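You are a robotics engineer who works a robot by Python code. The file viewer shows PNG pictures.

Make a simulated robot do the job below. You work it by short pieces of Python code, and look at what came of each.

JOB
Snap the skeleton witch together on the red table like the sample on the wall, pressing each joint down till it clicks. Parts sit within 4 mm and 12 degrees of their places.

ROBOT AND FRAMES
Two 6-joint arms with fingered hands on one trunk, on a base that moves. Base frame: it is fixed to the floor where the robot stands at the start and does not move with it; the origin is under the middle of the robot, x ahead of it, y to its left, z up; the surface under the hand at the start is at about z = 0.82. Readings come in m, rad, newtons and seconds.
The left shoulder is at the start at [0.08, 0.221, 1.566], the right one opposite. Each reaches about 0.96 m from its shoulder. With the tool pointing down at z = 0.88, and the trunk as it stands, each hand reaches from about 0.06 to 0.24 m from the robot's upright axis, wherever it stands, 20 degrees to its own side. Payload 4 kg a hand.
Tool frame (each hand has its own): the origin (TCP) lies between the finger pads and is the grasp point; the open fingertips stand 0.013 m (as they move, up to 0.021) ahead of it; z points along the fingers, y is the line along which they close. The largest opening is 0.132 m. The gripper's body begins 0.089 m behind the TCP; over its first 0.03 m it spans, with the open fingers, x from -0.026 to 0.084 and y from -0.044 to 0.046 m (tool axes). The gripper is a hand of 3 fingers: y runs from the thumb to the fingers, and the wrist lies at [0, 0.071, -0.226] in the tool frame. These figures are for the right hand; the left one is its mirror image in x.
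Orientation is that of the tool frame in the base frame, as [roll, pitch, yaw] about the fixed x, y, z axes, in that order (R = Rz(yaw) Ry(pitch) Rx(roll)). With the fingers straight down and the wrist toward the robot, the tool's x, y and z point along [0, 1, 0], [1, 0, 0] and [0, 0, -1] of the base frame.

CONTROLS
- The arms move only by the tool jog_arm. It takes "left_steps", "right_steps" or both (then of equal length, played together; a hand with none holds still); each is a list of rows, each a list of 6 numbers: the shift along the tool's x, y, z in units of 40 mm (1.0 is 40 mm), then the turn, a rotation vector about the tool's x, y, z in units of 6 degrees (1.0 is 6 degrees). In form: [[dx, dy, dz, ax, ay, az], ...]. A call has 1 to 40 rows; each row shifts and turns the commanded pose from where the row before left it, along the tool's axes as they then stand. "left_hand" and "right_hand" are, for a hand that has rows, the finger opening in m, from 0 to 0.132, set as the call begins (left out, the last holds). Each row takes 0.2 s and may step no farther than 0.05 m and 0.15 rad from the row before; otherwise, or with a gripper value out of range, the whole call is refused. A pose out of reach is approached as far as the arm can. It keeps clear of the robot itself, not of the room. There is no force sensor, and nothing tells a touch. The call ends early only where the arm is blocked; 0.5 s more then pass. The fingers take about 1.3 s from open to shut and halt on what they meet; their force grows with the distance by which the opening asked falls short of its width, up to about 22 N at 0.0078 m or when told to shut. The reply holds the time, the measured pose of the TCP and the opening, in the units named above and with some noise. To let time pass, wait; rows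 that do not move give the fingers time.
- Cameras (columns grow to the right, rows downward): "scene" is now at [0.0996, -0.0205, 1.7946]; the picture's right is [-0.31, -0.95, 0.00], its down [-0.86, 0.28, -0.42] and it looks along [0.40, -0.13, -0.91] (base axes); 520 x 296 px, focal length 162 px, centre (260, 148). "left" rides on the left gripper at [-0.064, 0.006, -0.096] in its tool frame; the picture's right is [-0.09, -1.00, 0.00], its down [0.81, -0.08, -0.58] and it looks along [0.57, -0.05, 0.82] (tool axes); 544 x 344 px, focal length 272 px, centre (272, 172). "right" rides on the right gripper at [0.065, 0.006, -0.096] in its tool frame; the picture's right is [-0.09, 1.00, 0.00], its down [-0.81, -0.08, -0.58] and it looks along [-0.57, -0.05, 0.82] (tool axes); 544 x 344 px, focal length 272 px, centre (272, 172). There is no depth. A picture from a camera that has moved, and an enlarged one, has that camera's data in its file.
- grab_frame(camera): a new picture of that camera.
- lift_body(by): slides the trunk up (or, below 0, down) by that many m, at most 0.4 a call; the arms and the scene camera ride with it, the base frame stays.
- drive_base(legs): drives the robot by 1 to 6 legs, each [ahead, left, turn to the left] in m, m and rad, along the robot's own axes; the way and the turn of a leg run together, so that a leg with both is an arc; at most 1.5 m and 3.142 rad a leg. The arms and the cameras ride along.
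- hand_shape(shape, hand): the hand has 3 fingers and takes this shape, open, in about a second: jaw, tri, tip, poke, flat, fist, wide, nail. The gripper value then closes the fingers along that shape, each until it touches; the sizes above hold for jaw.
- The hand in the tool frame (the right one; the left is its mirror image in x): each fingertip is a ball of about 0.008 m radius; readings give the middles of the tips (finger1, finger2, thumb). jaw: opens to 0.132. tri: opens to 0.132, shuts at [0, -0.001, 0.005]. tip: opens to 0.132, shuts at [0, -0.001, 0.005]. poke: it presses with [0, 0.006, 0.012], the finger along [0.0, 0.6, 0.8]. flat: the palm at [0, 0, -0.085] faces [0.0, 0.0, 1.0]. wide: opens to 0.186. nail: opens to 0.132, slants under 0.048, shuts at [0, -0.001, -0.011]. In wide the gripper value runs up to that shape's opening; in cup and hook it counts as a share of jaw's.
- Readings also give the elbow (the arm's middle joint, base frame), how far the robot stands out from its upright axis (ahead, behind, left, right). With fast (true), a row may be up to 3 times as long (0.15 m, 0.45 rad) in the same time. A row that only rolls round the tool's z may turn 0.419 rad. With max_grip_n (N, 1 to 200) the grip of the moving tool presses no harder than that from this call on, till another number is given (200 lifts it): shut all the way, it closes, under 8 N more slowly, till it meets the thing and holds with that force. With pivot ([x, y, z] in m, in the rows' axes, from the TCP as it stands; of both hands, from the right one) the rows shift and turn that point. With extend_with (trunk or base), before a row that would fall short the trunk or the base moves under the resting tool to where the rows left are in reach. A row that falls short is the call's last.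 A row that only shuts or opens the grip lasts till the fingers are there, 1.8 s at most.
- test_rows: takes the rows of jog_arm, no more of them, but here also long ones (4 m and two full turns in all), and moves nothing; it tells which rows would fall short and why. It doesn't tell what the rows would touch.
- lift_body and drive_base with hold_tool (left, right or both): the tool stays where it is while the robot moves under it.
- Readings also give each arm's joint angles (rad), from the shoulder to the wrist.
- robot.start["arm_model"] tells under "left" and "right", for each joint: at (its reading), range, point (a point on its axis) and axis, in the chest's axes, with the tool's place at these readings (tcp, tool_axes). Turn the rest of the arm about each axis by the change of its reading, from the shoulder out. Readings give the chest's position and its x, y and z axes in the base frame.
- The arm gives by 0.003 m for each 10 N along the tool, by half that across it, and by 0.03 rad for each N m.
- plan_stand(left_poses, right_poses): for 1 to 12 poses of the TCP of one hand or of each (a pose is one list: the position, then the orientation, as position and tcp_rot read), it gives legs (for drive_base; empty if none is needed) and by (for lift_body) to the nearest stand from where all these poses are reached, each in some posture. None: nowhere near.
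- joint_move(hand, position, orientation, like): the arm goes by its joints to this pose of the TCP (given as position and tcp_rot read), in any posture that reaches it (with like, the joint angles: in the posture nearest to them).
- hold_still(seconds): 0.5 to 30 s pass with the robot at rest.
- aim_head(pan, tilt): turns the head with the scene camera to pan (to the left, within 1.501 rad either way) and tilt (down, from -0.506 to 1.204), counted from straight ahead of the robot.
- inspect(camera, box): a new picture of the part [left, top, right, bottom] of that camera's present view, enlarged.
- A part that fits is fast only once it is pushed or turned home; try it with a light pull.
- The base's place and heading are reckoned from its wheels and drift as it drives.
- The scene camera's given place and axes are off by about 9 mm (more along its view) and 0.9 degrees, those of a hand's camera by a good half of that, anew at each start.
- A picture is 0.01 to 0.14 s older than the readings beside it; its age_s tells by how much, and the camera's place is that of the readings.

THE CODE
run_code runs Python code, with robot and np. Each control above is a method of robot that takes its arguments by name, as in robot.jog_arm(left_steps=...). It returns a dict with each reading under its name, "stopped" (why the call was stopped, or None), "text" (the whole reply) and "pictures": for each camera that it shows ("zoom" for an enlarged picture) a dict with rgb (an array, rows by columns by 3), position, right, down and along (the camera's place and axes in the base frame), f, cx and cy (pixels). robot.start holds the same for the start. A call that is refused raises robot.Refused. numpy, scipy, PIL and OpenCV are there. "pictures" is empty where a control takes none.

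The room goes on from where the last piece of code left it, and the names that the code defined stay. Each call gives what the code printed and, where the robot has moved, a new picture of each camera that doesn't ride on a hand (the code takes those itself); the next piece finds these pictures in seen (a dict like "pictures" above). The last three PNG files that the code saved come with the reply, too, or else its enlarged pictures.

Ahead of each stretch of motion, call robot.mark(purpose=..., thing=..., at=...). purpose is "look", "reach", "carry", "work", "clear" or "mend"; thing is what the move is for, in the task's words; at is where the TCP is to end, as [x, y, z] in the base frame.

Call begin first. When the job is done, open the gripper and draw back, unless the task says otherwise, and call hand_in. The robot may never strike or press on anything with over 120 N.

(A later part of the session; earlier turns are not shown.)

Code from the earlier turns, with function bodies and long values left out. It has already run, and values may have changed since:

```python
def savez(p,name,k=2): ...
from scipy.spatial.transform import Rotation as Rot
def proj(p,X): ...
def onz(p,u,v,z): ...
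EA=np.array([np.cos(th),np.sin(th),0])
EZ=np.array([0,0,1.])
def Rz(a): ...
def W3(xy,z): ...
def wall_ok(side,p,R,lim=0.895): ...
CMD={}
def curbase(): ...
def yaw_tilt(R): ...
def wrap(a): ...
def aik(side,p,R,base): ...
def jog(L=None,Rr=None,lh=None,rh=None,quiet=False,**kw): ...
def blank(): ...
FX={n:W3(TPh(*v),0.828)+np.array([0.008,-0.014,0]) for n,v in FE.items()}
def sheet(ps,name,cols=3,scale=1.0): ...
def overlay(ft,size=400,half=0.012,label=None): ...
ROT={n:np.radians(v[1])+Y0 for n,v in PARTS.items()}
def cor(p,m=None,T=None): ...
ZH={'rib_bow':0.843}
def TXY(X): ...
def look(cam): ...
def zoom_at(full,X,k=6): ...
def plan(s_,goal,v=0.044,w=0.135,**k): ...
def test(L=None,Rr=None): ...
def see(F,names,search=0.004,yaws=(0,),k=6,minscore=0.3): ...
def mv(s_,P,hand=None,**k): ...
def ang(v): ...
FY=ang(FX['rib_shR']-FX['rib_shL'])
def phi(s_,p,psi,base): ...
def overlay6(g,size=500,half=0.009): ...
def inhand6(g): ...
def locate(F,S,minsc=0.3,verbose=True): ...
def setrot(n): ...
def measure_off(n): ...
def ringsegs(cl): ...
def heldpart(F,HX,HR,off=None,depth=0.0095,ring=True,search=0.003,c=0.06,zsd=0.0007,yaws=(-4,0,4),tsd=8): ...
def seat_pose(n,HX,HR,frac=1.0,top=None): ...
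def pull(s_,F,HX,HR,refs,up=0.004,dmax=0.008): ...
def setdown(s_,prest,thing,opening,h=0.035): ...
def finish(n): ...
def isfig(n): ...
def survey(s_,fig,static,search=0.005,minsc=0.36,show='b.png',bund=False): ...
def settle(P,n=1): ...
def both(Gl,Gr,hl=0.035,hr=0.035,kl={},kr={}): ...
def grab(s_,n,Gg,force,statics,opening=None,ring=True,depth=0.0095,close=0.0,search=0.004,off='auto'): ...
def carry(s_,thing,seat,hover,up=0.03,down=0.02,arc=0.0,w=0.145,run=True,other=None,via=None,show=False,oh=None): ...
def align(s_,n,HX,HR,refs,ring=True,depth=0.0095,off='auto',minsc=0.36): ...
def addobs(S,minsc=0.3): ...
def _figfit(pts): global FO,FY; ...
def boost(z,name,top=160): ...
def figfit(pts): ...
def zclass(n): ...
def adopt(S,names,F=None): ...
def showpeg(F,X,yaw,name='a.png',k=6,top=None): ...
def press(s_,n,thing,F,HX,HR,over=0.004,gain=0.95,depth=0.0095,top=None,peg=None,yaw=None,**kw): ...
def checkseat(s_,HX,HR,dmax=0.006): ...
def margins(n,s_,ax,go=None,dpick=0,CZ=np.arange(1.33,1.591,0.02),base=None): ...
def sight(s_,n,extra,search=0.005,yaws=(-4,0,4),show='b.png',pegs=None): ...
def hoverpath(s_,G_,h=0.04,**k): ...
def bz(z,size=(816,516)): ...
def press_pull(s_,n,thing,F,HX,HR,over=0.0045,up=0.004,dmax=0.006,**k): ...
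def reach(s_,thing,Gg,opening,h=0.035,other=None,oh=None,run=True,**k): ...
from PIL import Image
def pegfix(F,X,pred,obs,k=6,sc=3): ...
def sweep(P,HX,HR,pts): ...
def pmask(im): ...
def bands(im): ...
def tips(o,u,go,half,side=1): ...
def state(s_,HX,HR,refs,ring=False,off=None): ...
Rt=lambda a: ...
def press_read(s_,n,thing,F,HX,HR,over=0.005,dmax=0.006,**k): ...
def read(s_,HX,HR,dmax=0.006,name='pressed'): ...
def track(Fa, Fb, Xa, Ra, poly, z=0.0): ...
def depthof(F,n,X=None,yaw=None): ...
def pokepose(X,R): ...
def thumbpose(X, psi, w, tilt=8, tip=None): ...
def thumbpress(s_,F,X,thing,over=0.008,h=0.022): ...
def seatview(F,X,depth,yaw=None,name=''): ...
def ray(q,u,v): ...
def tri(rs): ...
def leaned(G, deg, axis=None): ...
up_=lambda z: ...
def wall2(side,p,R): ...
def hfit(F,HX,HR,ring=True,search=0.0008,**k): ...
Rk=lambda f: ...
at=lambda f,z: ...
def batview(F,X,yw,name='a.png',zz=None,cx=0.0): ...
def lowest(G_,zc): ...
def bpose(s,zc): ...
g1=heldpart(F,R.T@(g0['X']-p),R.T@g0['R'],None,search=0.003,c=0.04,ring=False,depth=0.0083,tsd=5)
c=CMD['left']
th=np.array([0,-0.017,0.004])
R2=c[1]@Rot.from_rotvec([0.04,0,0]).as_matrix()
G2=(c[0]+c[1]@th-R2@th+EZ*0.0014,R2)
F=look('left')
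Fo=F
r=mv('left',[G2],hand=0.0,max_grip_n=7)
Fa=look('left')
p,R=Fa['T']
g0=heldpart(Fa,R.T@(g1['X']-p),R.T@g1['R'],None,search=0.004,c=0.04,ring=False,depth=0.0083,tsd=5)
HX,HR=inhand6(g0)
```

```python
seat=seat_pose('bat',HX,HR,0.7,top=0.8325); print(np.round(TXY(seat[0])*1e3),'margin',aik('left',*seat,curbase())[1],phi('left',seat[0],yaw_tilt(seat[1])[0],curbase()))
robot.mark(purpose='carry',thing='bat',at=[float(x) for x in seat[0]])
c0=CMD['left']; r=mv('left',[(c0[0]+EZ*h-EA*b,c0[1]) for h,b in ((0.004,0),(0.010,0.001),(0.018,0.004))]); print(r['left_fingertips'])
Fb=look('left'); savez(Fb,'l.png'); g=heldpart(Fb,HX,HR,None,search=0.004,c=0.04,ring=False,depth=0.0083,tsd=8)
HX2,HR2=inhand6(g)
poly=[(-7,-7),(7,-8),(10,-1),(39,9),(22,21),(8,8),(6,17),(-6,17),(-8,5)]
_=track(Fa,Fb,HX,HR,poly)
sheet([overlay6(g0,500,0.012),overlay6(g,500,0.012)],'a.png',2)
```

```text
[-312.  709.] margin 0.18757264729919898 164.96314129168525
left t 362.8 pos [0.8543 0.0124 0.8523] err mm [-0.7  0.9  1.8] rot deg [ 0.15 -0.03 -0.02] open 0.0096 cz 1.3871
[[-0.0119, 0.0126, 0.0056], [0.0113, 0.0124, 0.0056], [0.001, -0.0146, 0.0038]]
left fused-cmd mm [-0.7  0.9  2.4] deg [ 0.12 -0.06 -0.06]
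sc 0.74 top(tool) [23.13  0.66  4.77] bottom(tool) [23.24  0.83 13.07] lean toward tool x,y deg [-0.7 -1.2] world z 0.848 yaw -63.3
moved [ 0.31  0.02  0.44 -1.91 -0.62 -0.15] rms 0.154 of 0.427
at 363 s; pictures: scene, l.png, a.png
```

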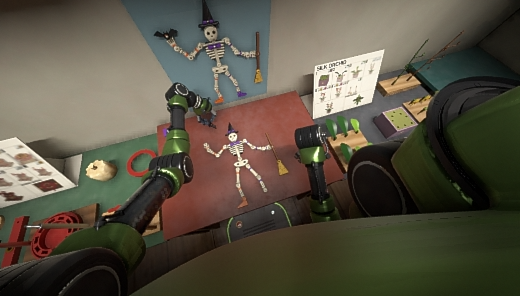

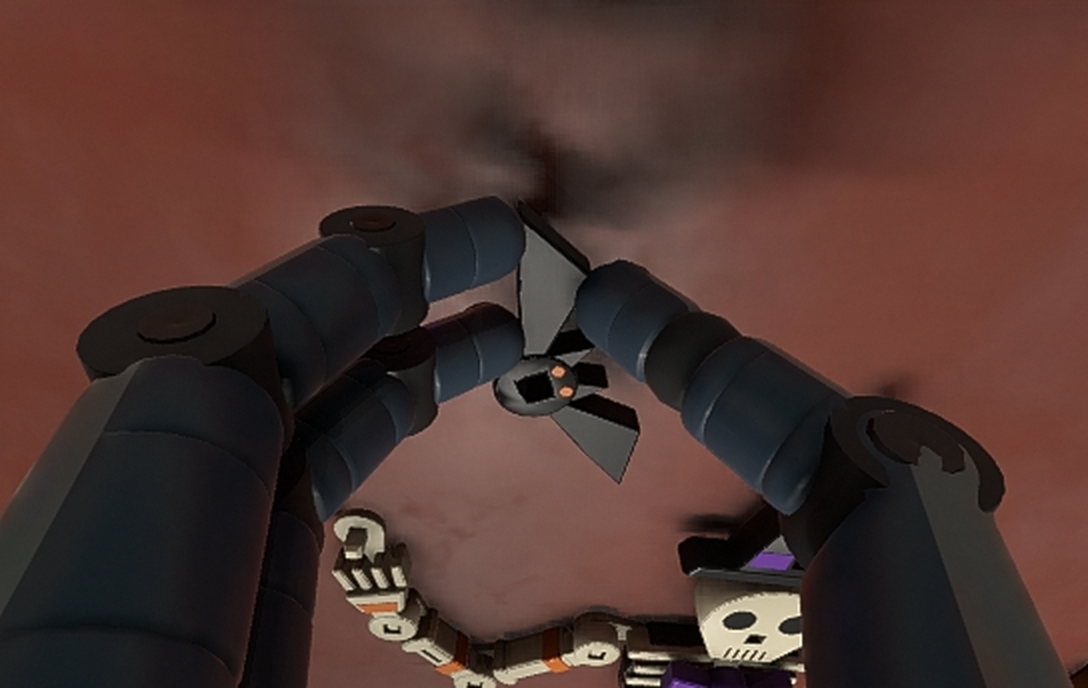

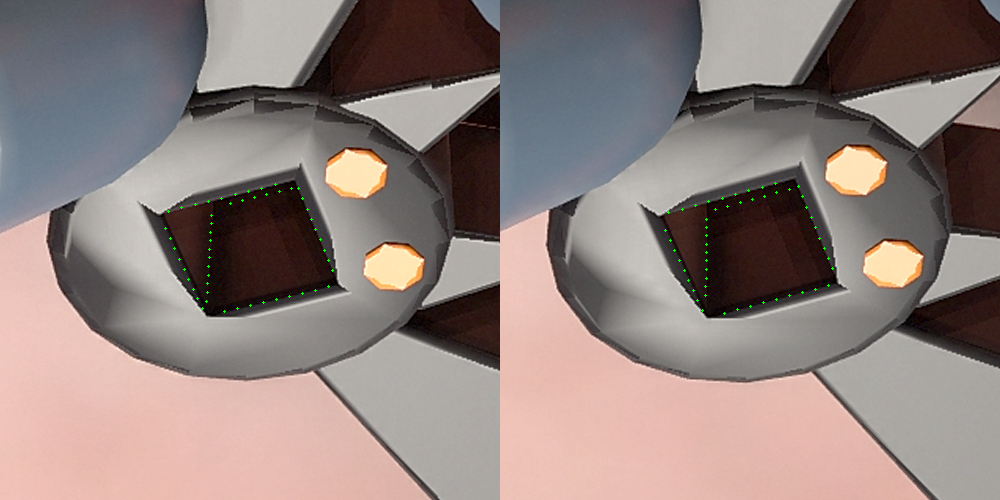

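```python
HX,HR=HX2,HR2
figfit({'ohand_p':W3((-0.2892,0.7012),ZH['peg']),'ohand_h':W3((-0.2756,0.6556),ZH['ring']),'oupper_h':W3((-0.1932,0.6493),ZH['ring']),'skull_h':W3((-0.1401,0.6822),ZH['skull_h'])})
seat=seat_pose('bat',HX,HR,0.7,top=0.8325); CMD['left']=(Fb['T'][0],CMD['left'][1])
mid=(seat[0]+Rz(FY)@np.r_[-0.016,0.025,0.0175],seat[1]); print('margin',aik('left',*seat,curbase())[1],aik('left',*mid,curbase())[1])
P=settle(plan('left',mid,arc=0.003,w=0.13,v=0.035))
print(np.round([np.r_[TXY(p)*1e3,p[2]*1e3,np.degrees(np.linalg.norm(yaw_tilt(R)[1])),wall_ok('left',p,R,0.914)*1e3] for p,R in P]).astype(int).tolist())
if test(P,None):
    r=jog(P,None); print(r['left_fingertips'])
    F=look('left'); savez(F,'l.png'); S=see(F,['ohand_p','ohand_h','ofore_h','oupper_h','skull_h'],search=0.005)
    g=heldpart(F,HX,HR,None,search=0.004,c=0.04,ring=False,depth=0.0083)
    sheet([overlay(f,300) for f in S.values()]+[overlay6(g,300,0.011)],'a.png',6)
else: blank()
```

```text
figure at [-139.   650.2] yaw 0.86 {'ohand_p': [-0.24, -0.59], 'ohand_h': [-0.07, -0.25], 'oupper_h': [0.02, 0.29], 'skull_h': [0.29, 0.54]}
margin 0.19381276904869216 0.2289163434023216
left rows 11 min margin 0.23 max dq 0.12 zmin 0.853 wall -0.010 qend [-0.04  0.19  0.    1.64  0.24 -1.15  2.77]
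[[-243, 816, 853, 1, 9], [-250, 810, 854, 1, 17], [-260, 801, 855, 1, 29], [-269, 791, 856, 1, 42], [-279, 782, 857, 1, 56], [-288, 773, 857, 1, 71], [-298, 764, 857, 1, 86], [-307, 755, 856, 1, 102], [-316, 746, 856, 1, 118], [-324, 739, 855, 1, 131], [-327, 735, 855, 1, 136], [-327, 735, 855, 1, 136]]
left t 365.4 pos [0.7959 0.12   0.8533] err mm [-0.1  0.4 -1.7] rot deg [-0.02  0.07  0.15] open 0.0096 cz 1.3882
[[-0.0119, 0.0126, 0.0056], [0.0113, 0.0124, 0.0056], [0.001, -0.0146, 0.0038]]
left fused-cmd mm [-0.3 -0.2 -1. ] deg [-0.01  0.04  0.18]
ohand_p sc 0.28 d mm [ 1.07 -0.04  0.  ] yaw 1.2
ohand_h sc 0.11 d mm [-0.55 -4.72  0.  ] yaw -0.6
ofore_h sc 0.10 d mm [-7.89 -5.61  0.  ] yaw -2.5
oupper_h sc 0.66 d mm [1.38 0.85 0.  ] yaw 1.9
skull_h sc 0.54 d mm [1.87 1.45 0.  ] yaw 2.5
sc 0.73 top(tool) [22.9   0.69  4.61] bottom(tool) [22.98  0.89 12.91] lean toward tool x,y deg [-0.5 -1.3] world z 0.8492 yaw 1.2
at 365 s; pictures: scene, l.png, a.png
```

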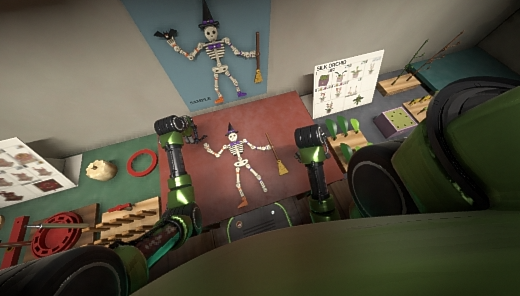

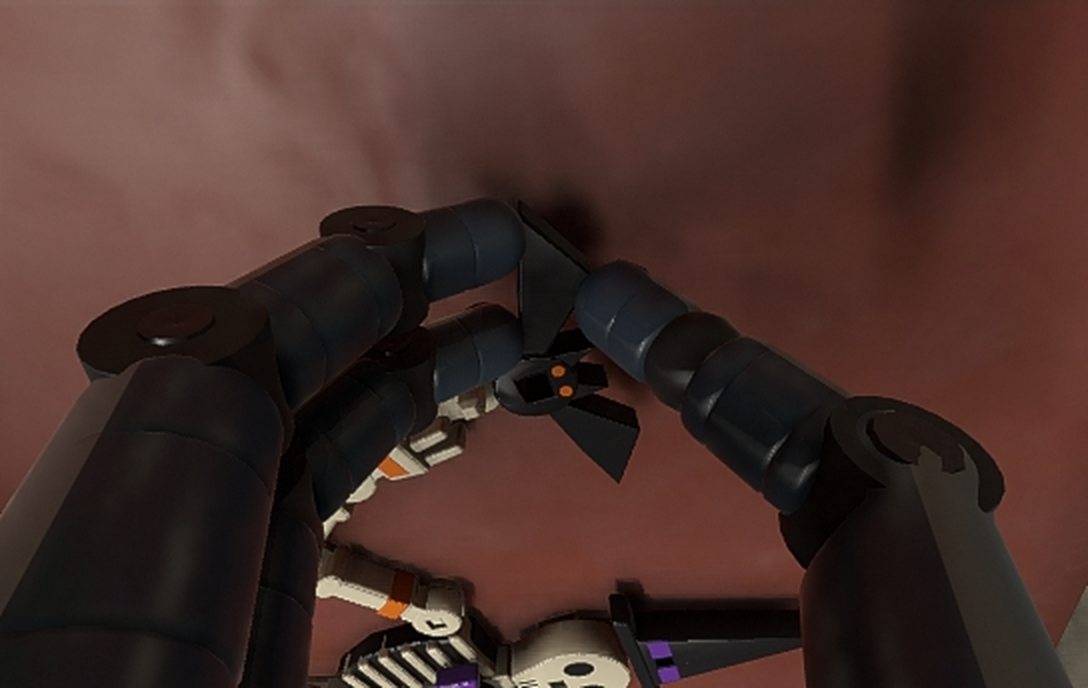

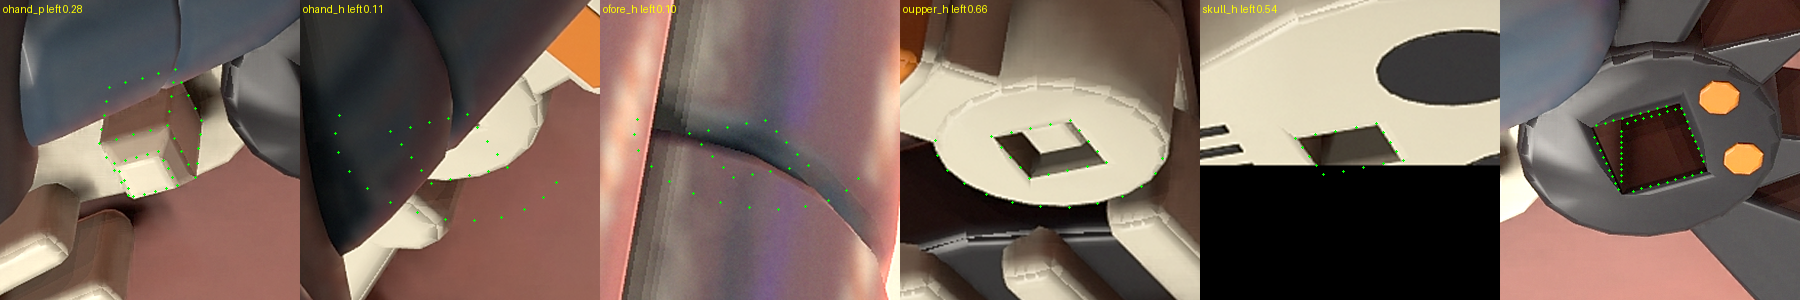

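```python
HX,HR=inhand6(g); S3={k:S[k] for k in ('ohand_p','oupper_h','skull_h')}; locate(F,S3,0.25)
for n in S3: 
    Xn=onz(cor(S3[n]['pic'],T=F['T']),*S3[n]['uv'],FX[n][2]); print(n,np.round((Xn-FX[n])*1e3,2)); FX[n]=Xn
seat=seat_pose('bat',HX,HR,0.8,top=0.8325); c=CMD['left']; d=seat[0]+EZ*0.0125-F['T'][0]; hv=(c[0]+d,c[1]@F['T'][1].T@seat[1])
print(np.round(d*1e3,1))
P=[(c[0]+d*[0.6,0.6,0.1],hv[1]),(c[0]+d*[0.97,0.97,0.5],hv[1]),hv,hv]
r=jog(P,None); print(r['left_fingertips'])
F=look('left'); savez(F,'l.png'); S=see(F,['ohand_h','ofore_h','oupper_h','skull_h','bow_h'],search=0.004); locate(F,{k:S[k] for k in ('oupper_h','skull_h') if k in S},0.36)
g=heldpart(F,HX,HR,None,search=0.002,c=0.04,ring=False,depth=0.0083); HX,HR=inhand6(g); bot=g['X']-g['R'][:,2]*0.0083
print('HX',np.round(HX*1e3,2),'peg-bottom',np.round((FX['ohand_p']-bot)*1e3,2),'tilt',np.round(np.degrees(g['R'][:2,2]),1),'yaw err %.2f'%np.degrees(wrap(ang(g['R'][:,0])-FY)))
sheet([overlay(f,300) for f in S.values()]+[overlay6(g,300,0.011)],'a.png',6)
FRr=look('right'); zr=zoom_at(FRr,FX['ohand_p']); 
if zr is not None: sheet([bz(zr,(1088,688))],'b.png',1)
```

```text
locate: corr mm [-0.59  0.46  0.73] mrad [-0.59  0.18  0.1 ] res {'ohand_p': np.float64(0.7), 'oupper_h': np.float64(2.5), 'skull_h': np.float64(1.1)} vs cmd [-0.88  0.22 -0.24]
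ohand_p [ 0.01 -0.1   0.  ]
oupper_h [-0.27  0.15  0.  ]
skull_h [0.27 0.17 0.  ]
[-27.4  -9.7  -5. ]
left t 366.4 pos [0.7676 0.1092 0.8496] err mm [-1.  -0.6 -0.4] rot deg [-0.   -0.12  0.11] open 0.0096 cz 1.3882
[[-0.0119, 0.0126, 0.0056], [0.0113, 0.0124, 0.0056], [0.001, -0.0146, 0.0038]]
left fused-cmd mm [-0.5 -0.9 -0.4] deg [-0.02 -0.14  0.12]
ohand_h sc 0.15 d mm [-0.02 -0.47  0.  ] yaw -0.8
ofore_h sc 0.21 d mm [-0.33 -0.28  0.  ] yaw 1.6
oupper_h sc 0.67 d mm [ 0.15 -0.41  0.  ] yaw 1.7
skull_h sc 0.77 d mm [ 0.09 -0.11  0.  ] yaw 0.6
locate: corr mm [0.13 0.69 0.23] mrad [-0.1   0.02  0.04] res {'oupper_h': np.float64(0.4), 'skull_h': np.float64(0.4)} vs cmd [-0.35 -0.19 -0.17]
sc 0.70 top(tool) [22.77  0.7   4.47] bottom(tool) [22.8   0.89 12.77] lean toward tool x,y deg [-0.2 -1.4] world z 0.8452 yaw 0.8
HX [22.77  0.7   4.47] peg-bottom [-0.61  0.23 -4.58] tilt [-0.1 -0.4] yaw err -0.10
right fused-cmd mm [1.8 0.2 0.9] deg [0.19 0.08 0.12]
at 366 s; pictures: scene, l.png, a.png, b.png
```

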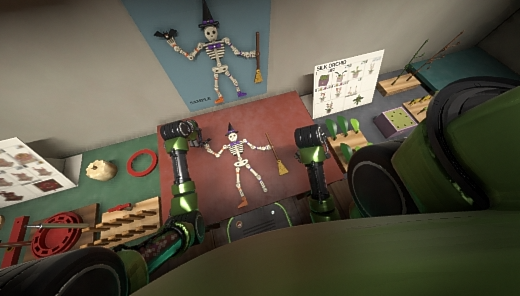

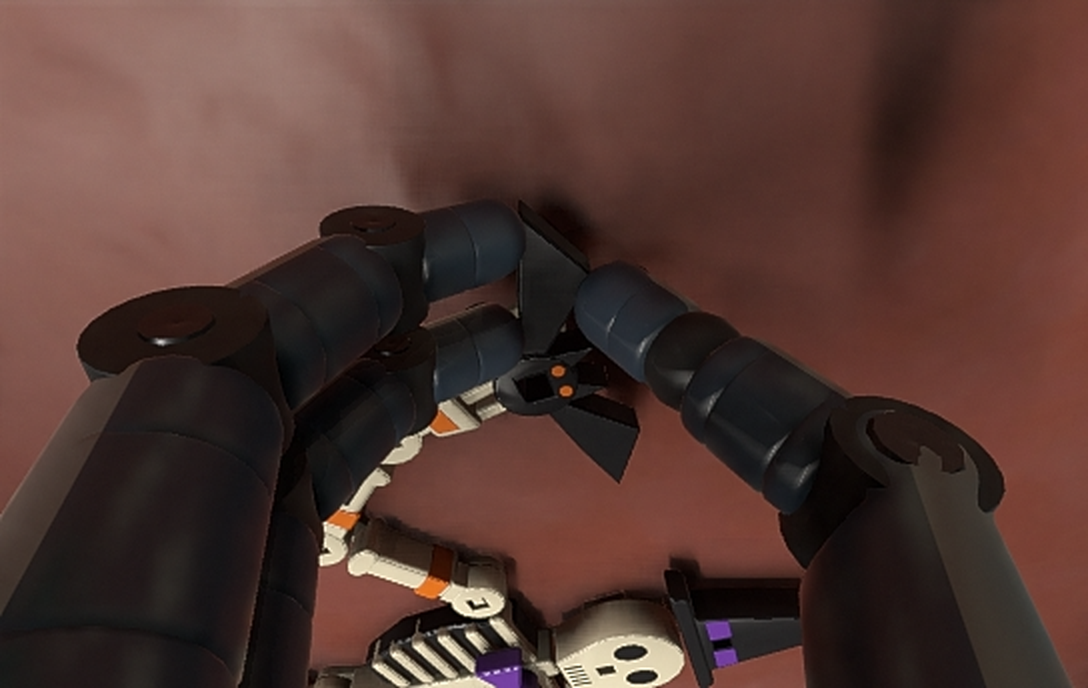

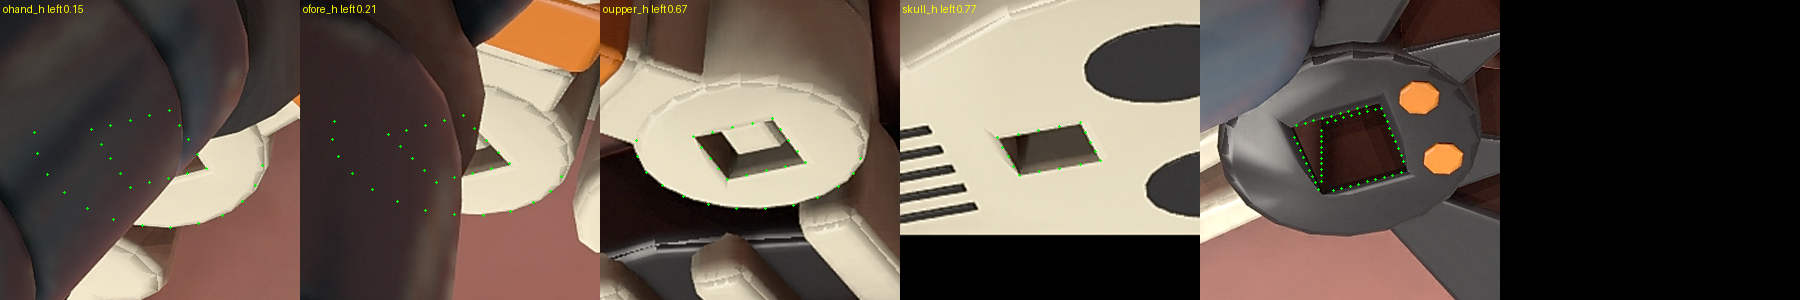

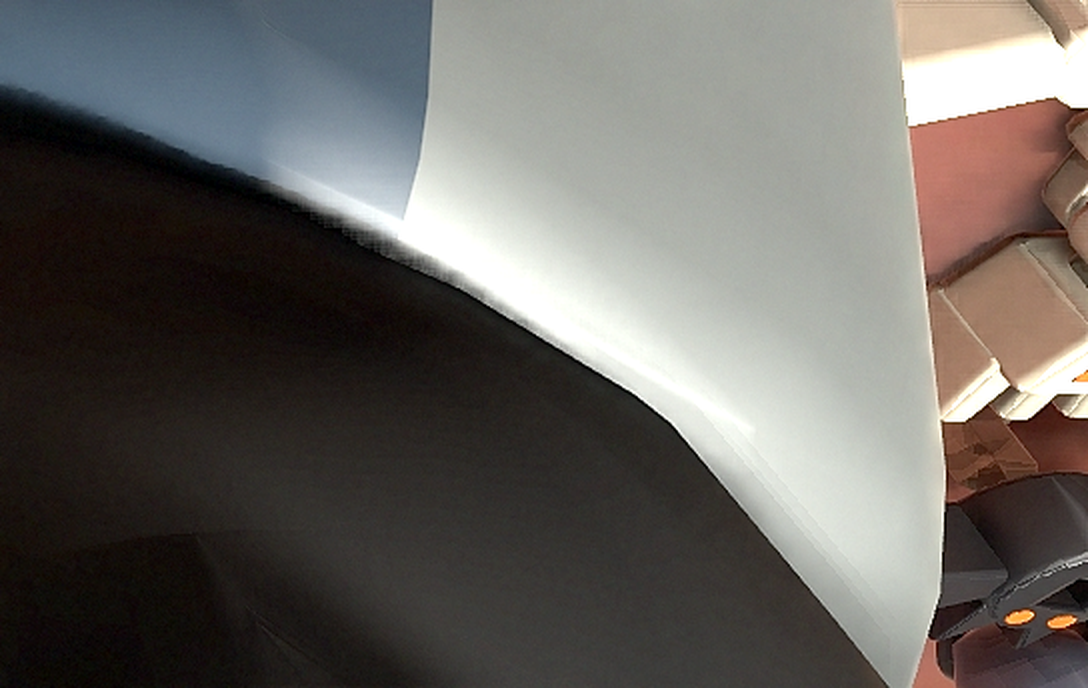

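```python
q=cor(FRr); u0,v0=proj(q,FX['ohand_p']); print(u0,v0,np.round(TXY(q['position'])*1e3),q['position'][2])
zz=zr; print(zz['cx'],zz['cy'],zz['f'])
qz=cor(zr); Xc=onz(qz,1000/2,500/2,0.835); zr2=zoom_at(FRr,Xc); 
acc=np.mean([zoom_at(FRr,Xc)['rgb'].astype(float) for i in range(4)],0); u,v=proj(cor(zr2),Xc); u,v=int(u),int(v)
im=acc[max(0,v-90):v+90,max(0,u-110):u+130]; im=np.clip(255*(im/np.percentile(im,85))**0.6,0,255).astype(np.uint8)
Image.fromarray(im).resize((im.shape[1]*5,im.shape[0]*5),Image.BICUBIC).save('a.png')
```

```text
537.6888507099632 327.5927589643286 [176. 390.] 1.024152761783374
-1082.0 -684.2 1622.9
at 366 s; pictures: a.png
```

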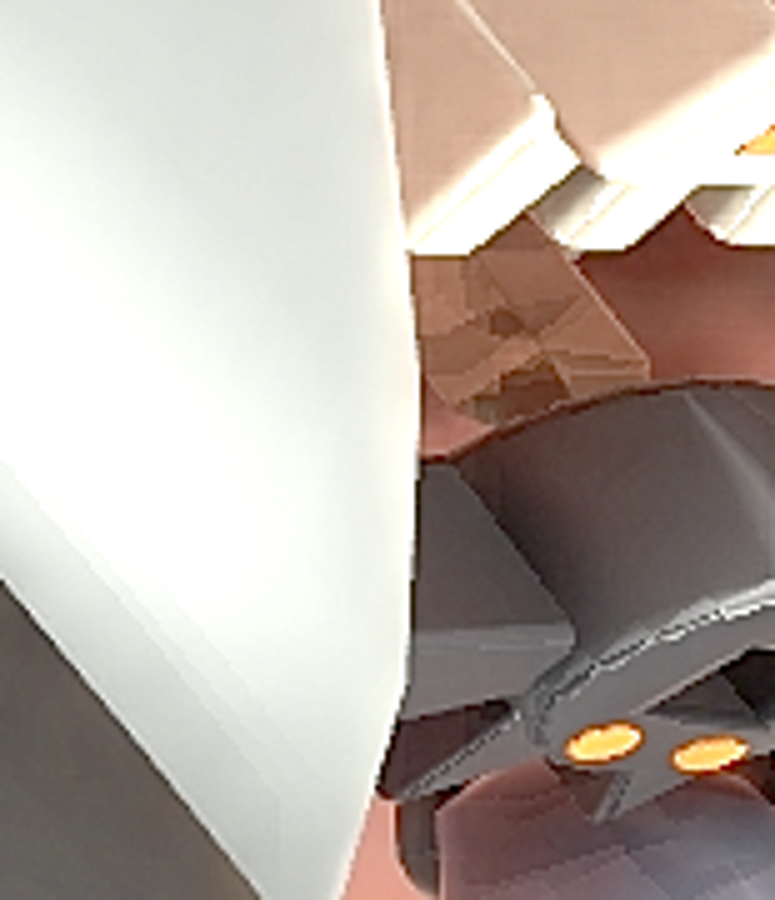

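```python
c=CMD['left']; d=(FX['ohand_p']-bot)*[1,1,0]*0.9; Fa=F
robot.mark(purpose='work',thing='bat',at=[float(x) for x in c[0]+d-EZ*0.015])
r=mv('left',[(c[0]+d-EZ*h,c[1]) for h in (0.002,0.005,0.0075)]); print(r['left_fingertips'])
F=look('left'); savez(F,'l.png'); S=see(F,['oupper_h','skull_h'],search=0.004); locate(F,S,0.36)
g=heldpart(F,HX,HR,None,search=0.003,c=0.04,ring=False,depth=0.0083); H2,R2=inhand6(g); bot=g['X']-g['R'][:,2]*0.0083
print('peg-bottom',np.round((FX['ohand_p']-bot)*1e3,2)); _=track(Fa,F,HX,HR,poly)
sheet([overlay6(g,600,0.012)],'a.png',1)
```

```text
left t 367.4 pos [0.7677 0.1098 0.8411] err mm [-0.4 -0.3 -1.4] rot deg [-0.01 -0.04 -0.06] open 0.0088 cz 1.3882
[[-0.0119, 0.0126, 0.0056], [0.0119, 0.0114, 0.0052], [0.001, -0.0146, 0.0038]]
left fused-cmd mm [-0.6 -0.7 -0.9] deg [ 0.02 -0.09 -0.02]
oupper_h sc 0.65 d mm [0.08 0.53 0.  ] yaw 2.1
locate: corr mm [ 0.08 -0.32  0.13] mrad [-0.02  0.02  0.02] res {'oupper_h': np.float64(0.0)} vs cmd [-0.51 -1.   -0.81]
sc 0.67 top(tool) [22.1   1.21  4.66] bottom(tool) [21.99  1.12 12.96] lean toward tool x,y deg [0.8 0.6] world z 0.8368 yaw -0.2
peg-bottom [-0.18  0.01  3.74]
moved [-0.65  0.52  0.13  1.15  1.4  -0.75] rms 0.240 of 0.293
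at 367 s; pictures: scene, l.png, a.png
```

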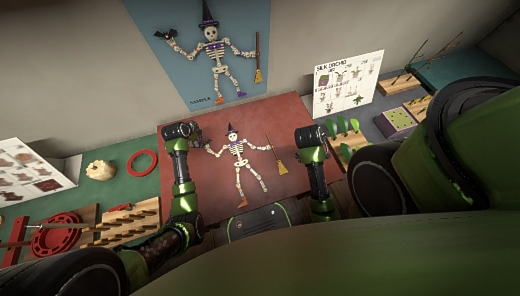

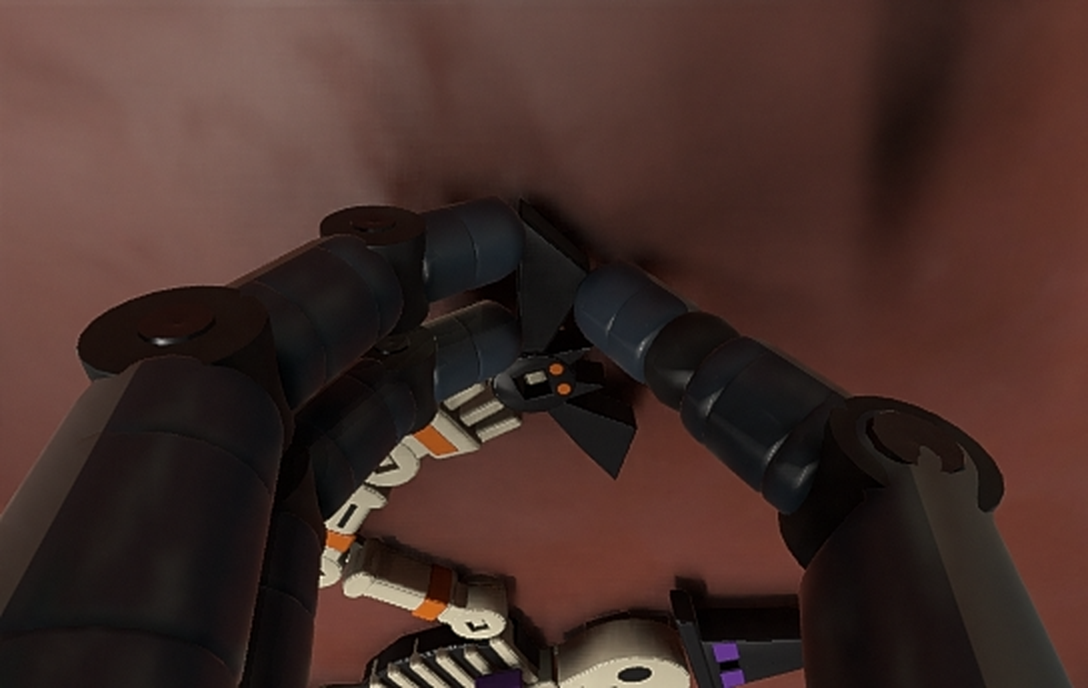

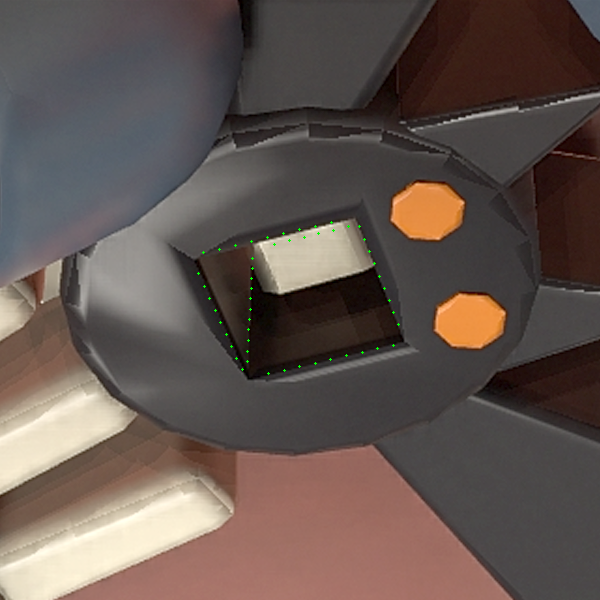

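```python
c=CMD['left']; HX,HR=H2,R2
r=mv('left',[(c[0]-EZ*h,c[1]) for h in (0.003,0.0055,0.0075,0.0075)])
F1,z1,x=read('left',HX,HR)
```

```text
left t 368.6 pos [0.7689 0.1098 0.8367] err mm [ 0.8 -0.3  1.7] rot deg [-0.03 -0.25 -0.01] open 0.0108 cz 1.389
left fused-cmd mm [ 0.9 -0.5  1.7] deg [-0.01 -0.3  -0.  ]
seat: peg top 0.70 mm under the rim, side 0.07 mm, sc 0.56, hole sc 0.75
TCP z 0.8368 [[-0.0119, 0.0126, 0.0056], [0.0116, 0.012, 0.0047], [0.0, -0.0143, 0.0036]]
at 369 s; pictures: scene, a.png
```

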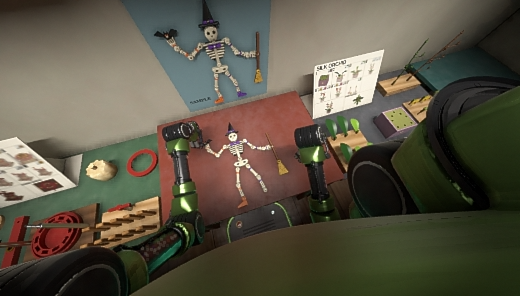

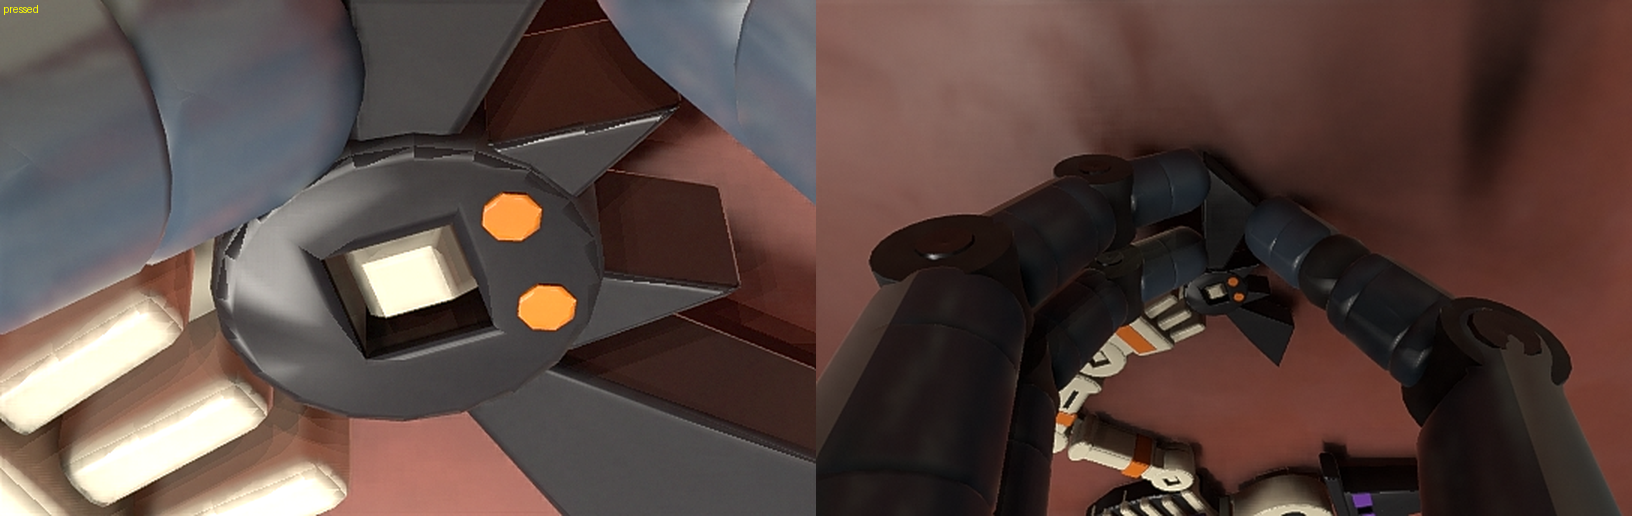

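```python
c=CMD['left']
r=mv('left',[(c[0]-EZ*h,c[1]) for h in (0.0015,0.003,0.003)])
F1,z1,x=read('left',HX,HR)
g=heldpart(F1,HX,HR,None,search=0.003,c=0.04,ring=False,depth=0.0083)
acc=[robot.inspect(camera='scene',box=[150,15,207,48])['pictures']['zoom'] for i in range(6)]
a=np.mean([z['rgb'] for z in acc],0); Image.fromarray(np.clip(255*(a/np.percentile(a,98))**0.7,0,255).astype(np.uint8)).resize((1300,740),Image.BICUBIC).save('b.png')
```

```text
left t 369.3 pos [0.7674 0.1091 0.8359] err mm [-0.7 -1.   3.9] rot deg [-0.01 -0.41 -0.01] open 0.0116 cz 1.3871
left fused-cmd mm [-0.7 -1.5  4. ] deg [-0.07 -0.4  -0.02]
seat: peg top 0.65 mm under the rim, side 0.05 mm, sc 0.55, hole sc 0.69
TCP z 0.8360 [[-0.0119, 0.0126, 0.0056], [0.0116, 0.012, 0.0047], [0.0, -0.0143, 0.0036]]
sc 0.72 top(tool) [24.49  1.1   3.94] bottom(tool) [25.03  1.44 12.21] lean toward tool x,y deg [-3.8 -2.3] world z 0.8317 yaw 0.6
at 369 s; pictures: scene, a.png, b.png
```

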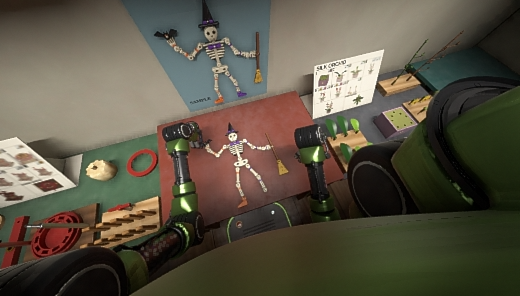

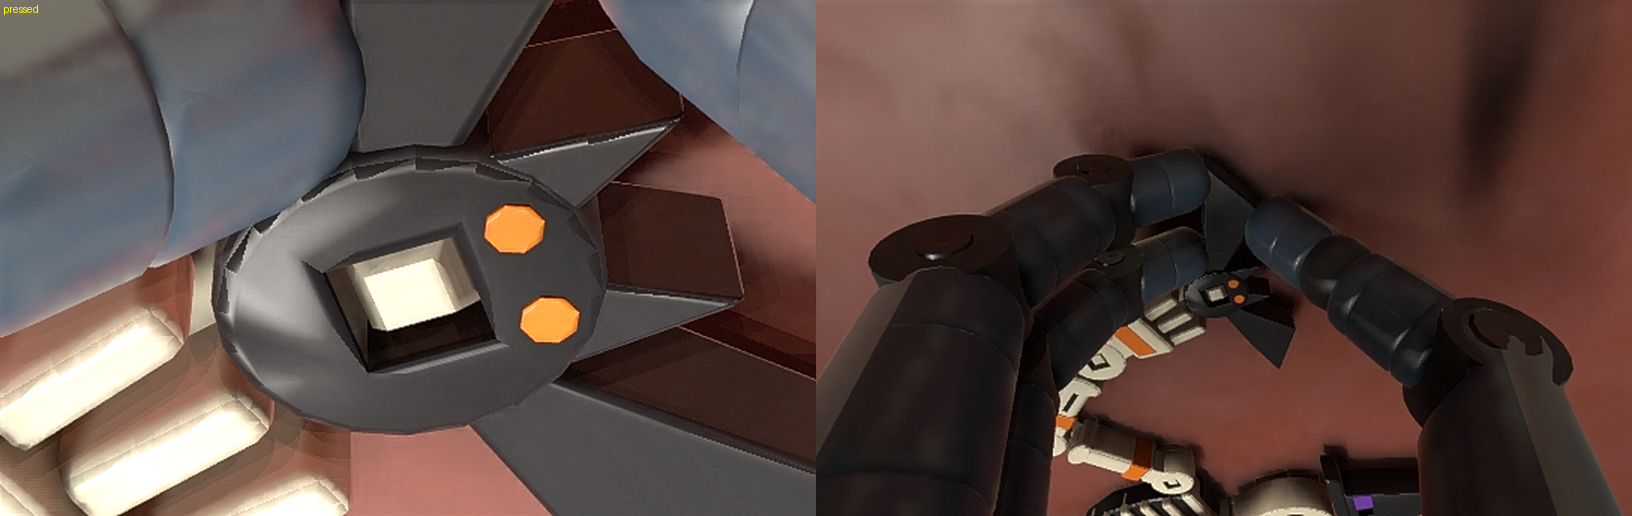

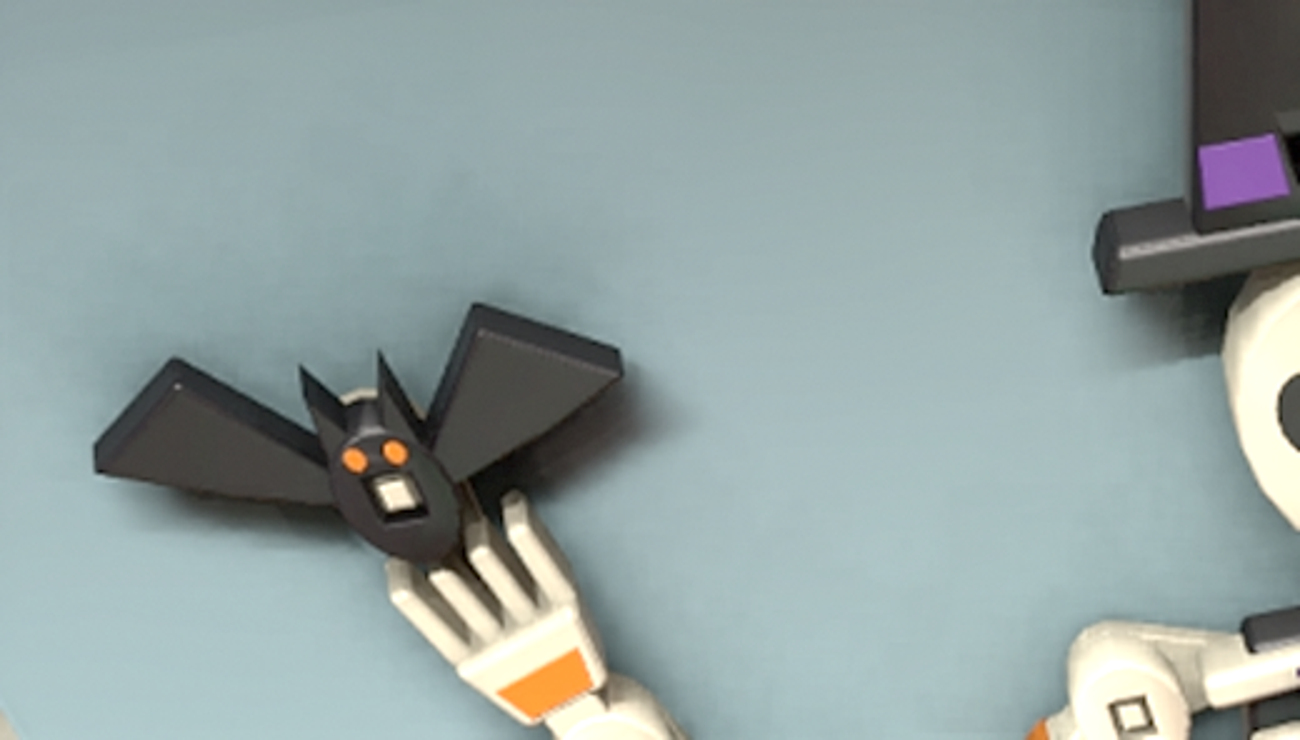

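```python
Xr=np.r_[FX['ohand_p'][:2],0.833]+Rz(FY)@np.r_[0,-0.003,0]; psi=yaw_tilt(CMD['left'][1])[0]
def tothumb(s_,Xr,psi,thing,back=0.004,w=0.022,tilt=9,h=0.012):
    gp=thumbpose(Xr,psi,w,tilt=tilt); hv=(gp[0]+EZ*h,gp[1]); c=CMD[s_]
    print('margin',aik(s_,*gp,curbase())[1],np.round((hv[0]-c[0])*1e3,1))
    dr=Rot.from_matrix(c[1].T@hv[1]).as_rotvec(); Rk=lambda f:c[1]@Rot.from_rotvec(dr*f).as_matrix()
    at=lambda f,z:np.r_[c[0][:2]+(hv[0]-c[0])[:2]*f,z]
    P=[(c[0]+EZ*back,c[1]),(c[0]+EZ*(back+0.001),c[1]),(at(0,0.845),c[1]),(at(0.1,0.855),Rk(0.3)),(at(0.6,0.860),Rk(0.7)),hv,hv]
    robot.mark(purpose='reach',thing=thing,at=[float(x) for x in gp[0]])
    r=mv(s_,P,hand=w); print(r[s_+'_fingertips'])
tothumb('left',Xr,psi,'bat')
F=look('left'); savez(F,'l.png'); S=see(F,['ohand_h','ofore_h','oupper_h','skull_h'],search=0.004); locate(F,S,0.36)
z=zoom_at(F,Xr); z['name']='bat'; sheet([bz(z)],'a.png',1)
```

```text
margin 0.10918303670772023 [-32.2  -5.5  26.9]
left t 371.0 pos [0.7366 0.1036 0.8578] err mm [ 0.7 -0.9 -1.1] rot deg [-0.18 -0.04  0.11] open 0.0222 cz 1.3883
[[-0.0124, 0.0193, 0.0048], [0.0119, 0.0195, 0.0044], [0.0001, -0.0191, 0.004]]
left fused-cmd mm [ 0.9 -1.1 -0.9] deg [-0.13 -0.1   0.09]
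ohand_h sc 0.33 d mm [ 0.09 -0.06  0.  ] yaw 0.3
ofore_h sc 0.71 d mm [-0.14  0.2   0.  ] yaw 0.7
oupper_h sc 0.70 d mm [0.23 0.17 0.  ] yaw 1.4
skull_h sc 0.77 d mm [0.03 0.59 0.  ] yaw 0.3
locate: corr mm [ 0.13 -0.1   0.13] mrad [-0.42 -0.12 -0.11] res {'ofore_h': np.float64(1.0), 'oupper_h': np.float64(2.0), 'skull_h': np.float64(0.7)} vs cmd [ 0.98 -1.18 -0.72]
at 371 s; pictures: scene, l.png, a.png
```

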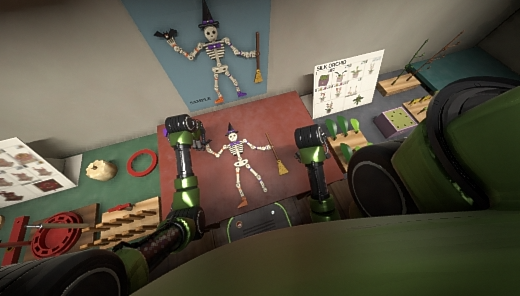

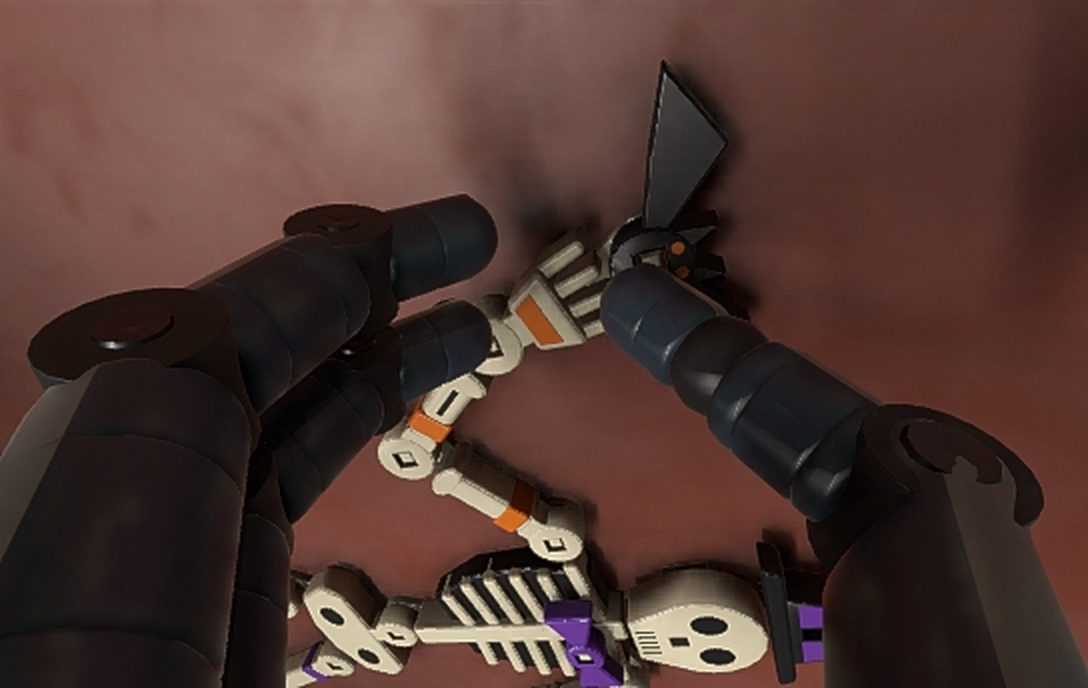

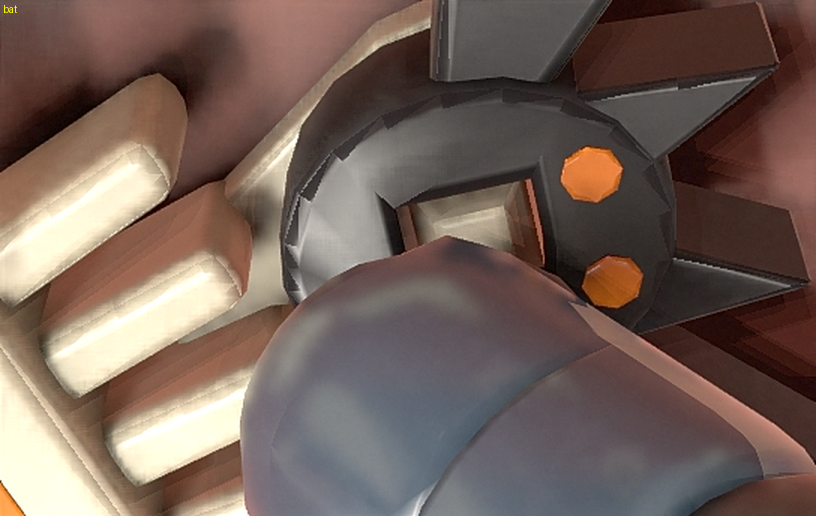

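```python
Fp=thumbpress('left',F,Xr,'bat',over=0.008,h=0.03)
F=look('left'); savez(F,'l.png'); Xh=np.r_[FX['ohand_p'][:2],0.8325]
z1,x=depthof(F,'bat_h',X=Xh)
for n in ('ohand_h','ofore_h','oupper_h'): depthof(F,n)
sheet([bz(z1,(1107,700)),seatview(F,Xh,x[0]*1e-3,name='bat')],'a.png',2); savez(Fp,'b.png')
```

```text
shift [-0.9  1.2 -0. ] gap 10.3
left t 372.8 pos [0.7372 0.1029 0.8501] err mm [ 2.2 -2.9  9.5] rot deg [-0.78 -1.17 -0.  ] open 0.0212 cz 1.3877
[[-0.0124, 0.0193, 0.0048], [0.0119, 0.0195, 0.0044], [0.0006, -0.0168, 0.0026]]
left fused-cmd mm [ 2.5 -3.5  8.6] deg [-0.77 -1.17  0.05]
left t 374.1 pos [0.7352 0.1047 0.8775] err mm [ 0.2 -1.1 -1.1] rot deg [-0.18 -0.04  0.11] open 0.0223 cz 1.3868
left fused-cmd mm [-0.6 -0.2 -0.5] deg [-0.14 -0.08  0.1 ]
bat_h seat: peg top 0.93 mm under the rim, side -0.02 mm, sc 0.56, hole sc 0.76
ohand_h seat: peg top 1.12 mm under the rim, side -0.07 mm, sc 0.51, hole sc 0.87
ofore_h seat: peg top 0.93 mm under the rim, side 0.03 mm, sc 0.51, hole sc 0.87
oupper_h seat: peg top 0.98 mm under the rim, side -0.04 mm, sc 0.45, hole sc 0.85
at 374 s; pictures: scene, l.png, b.png
```

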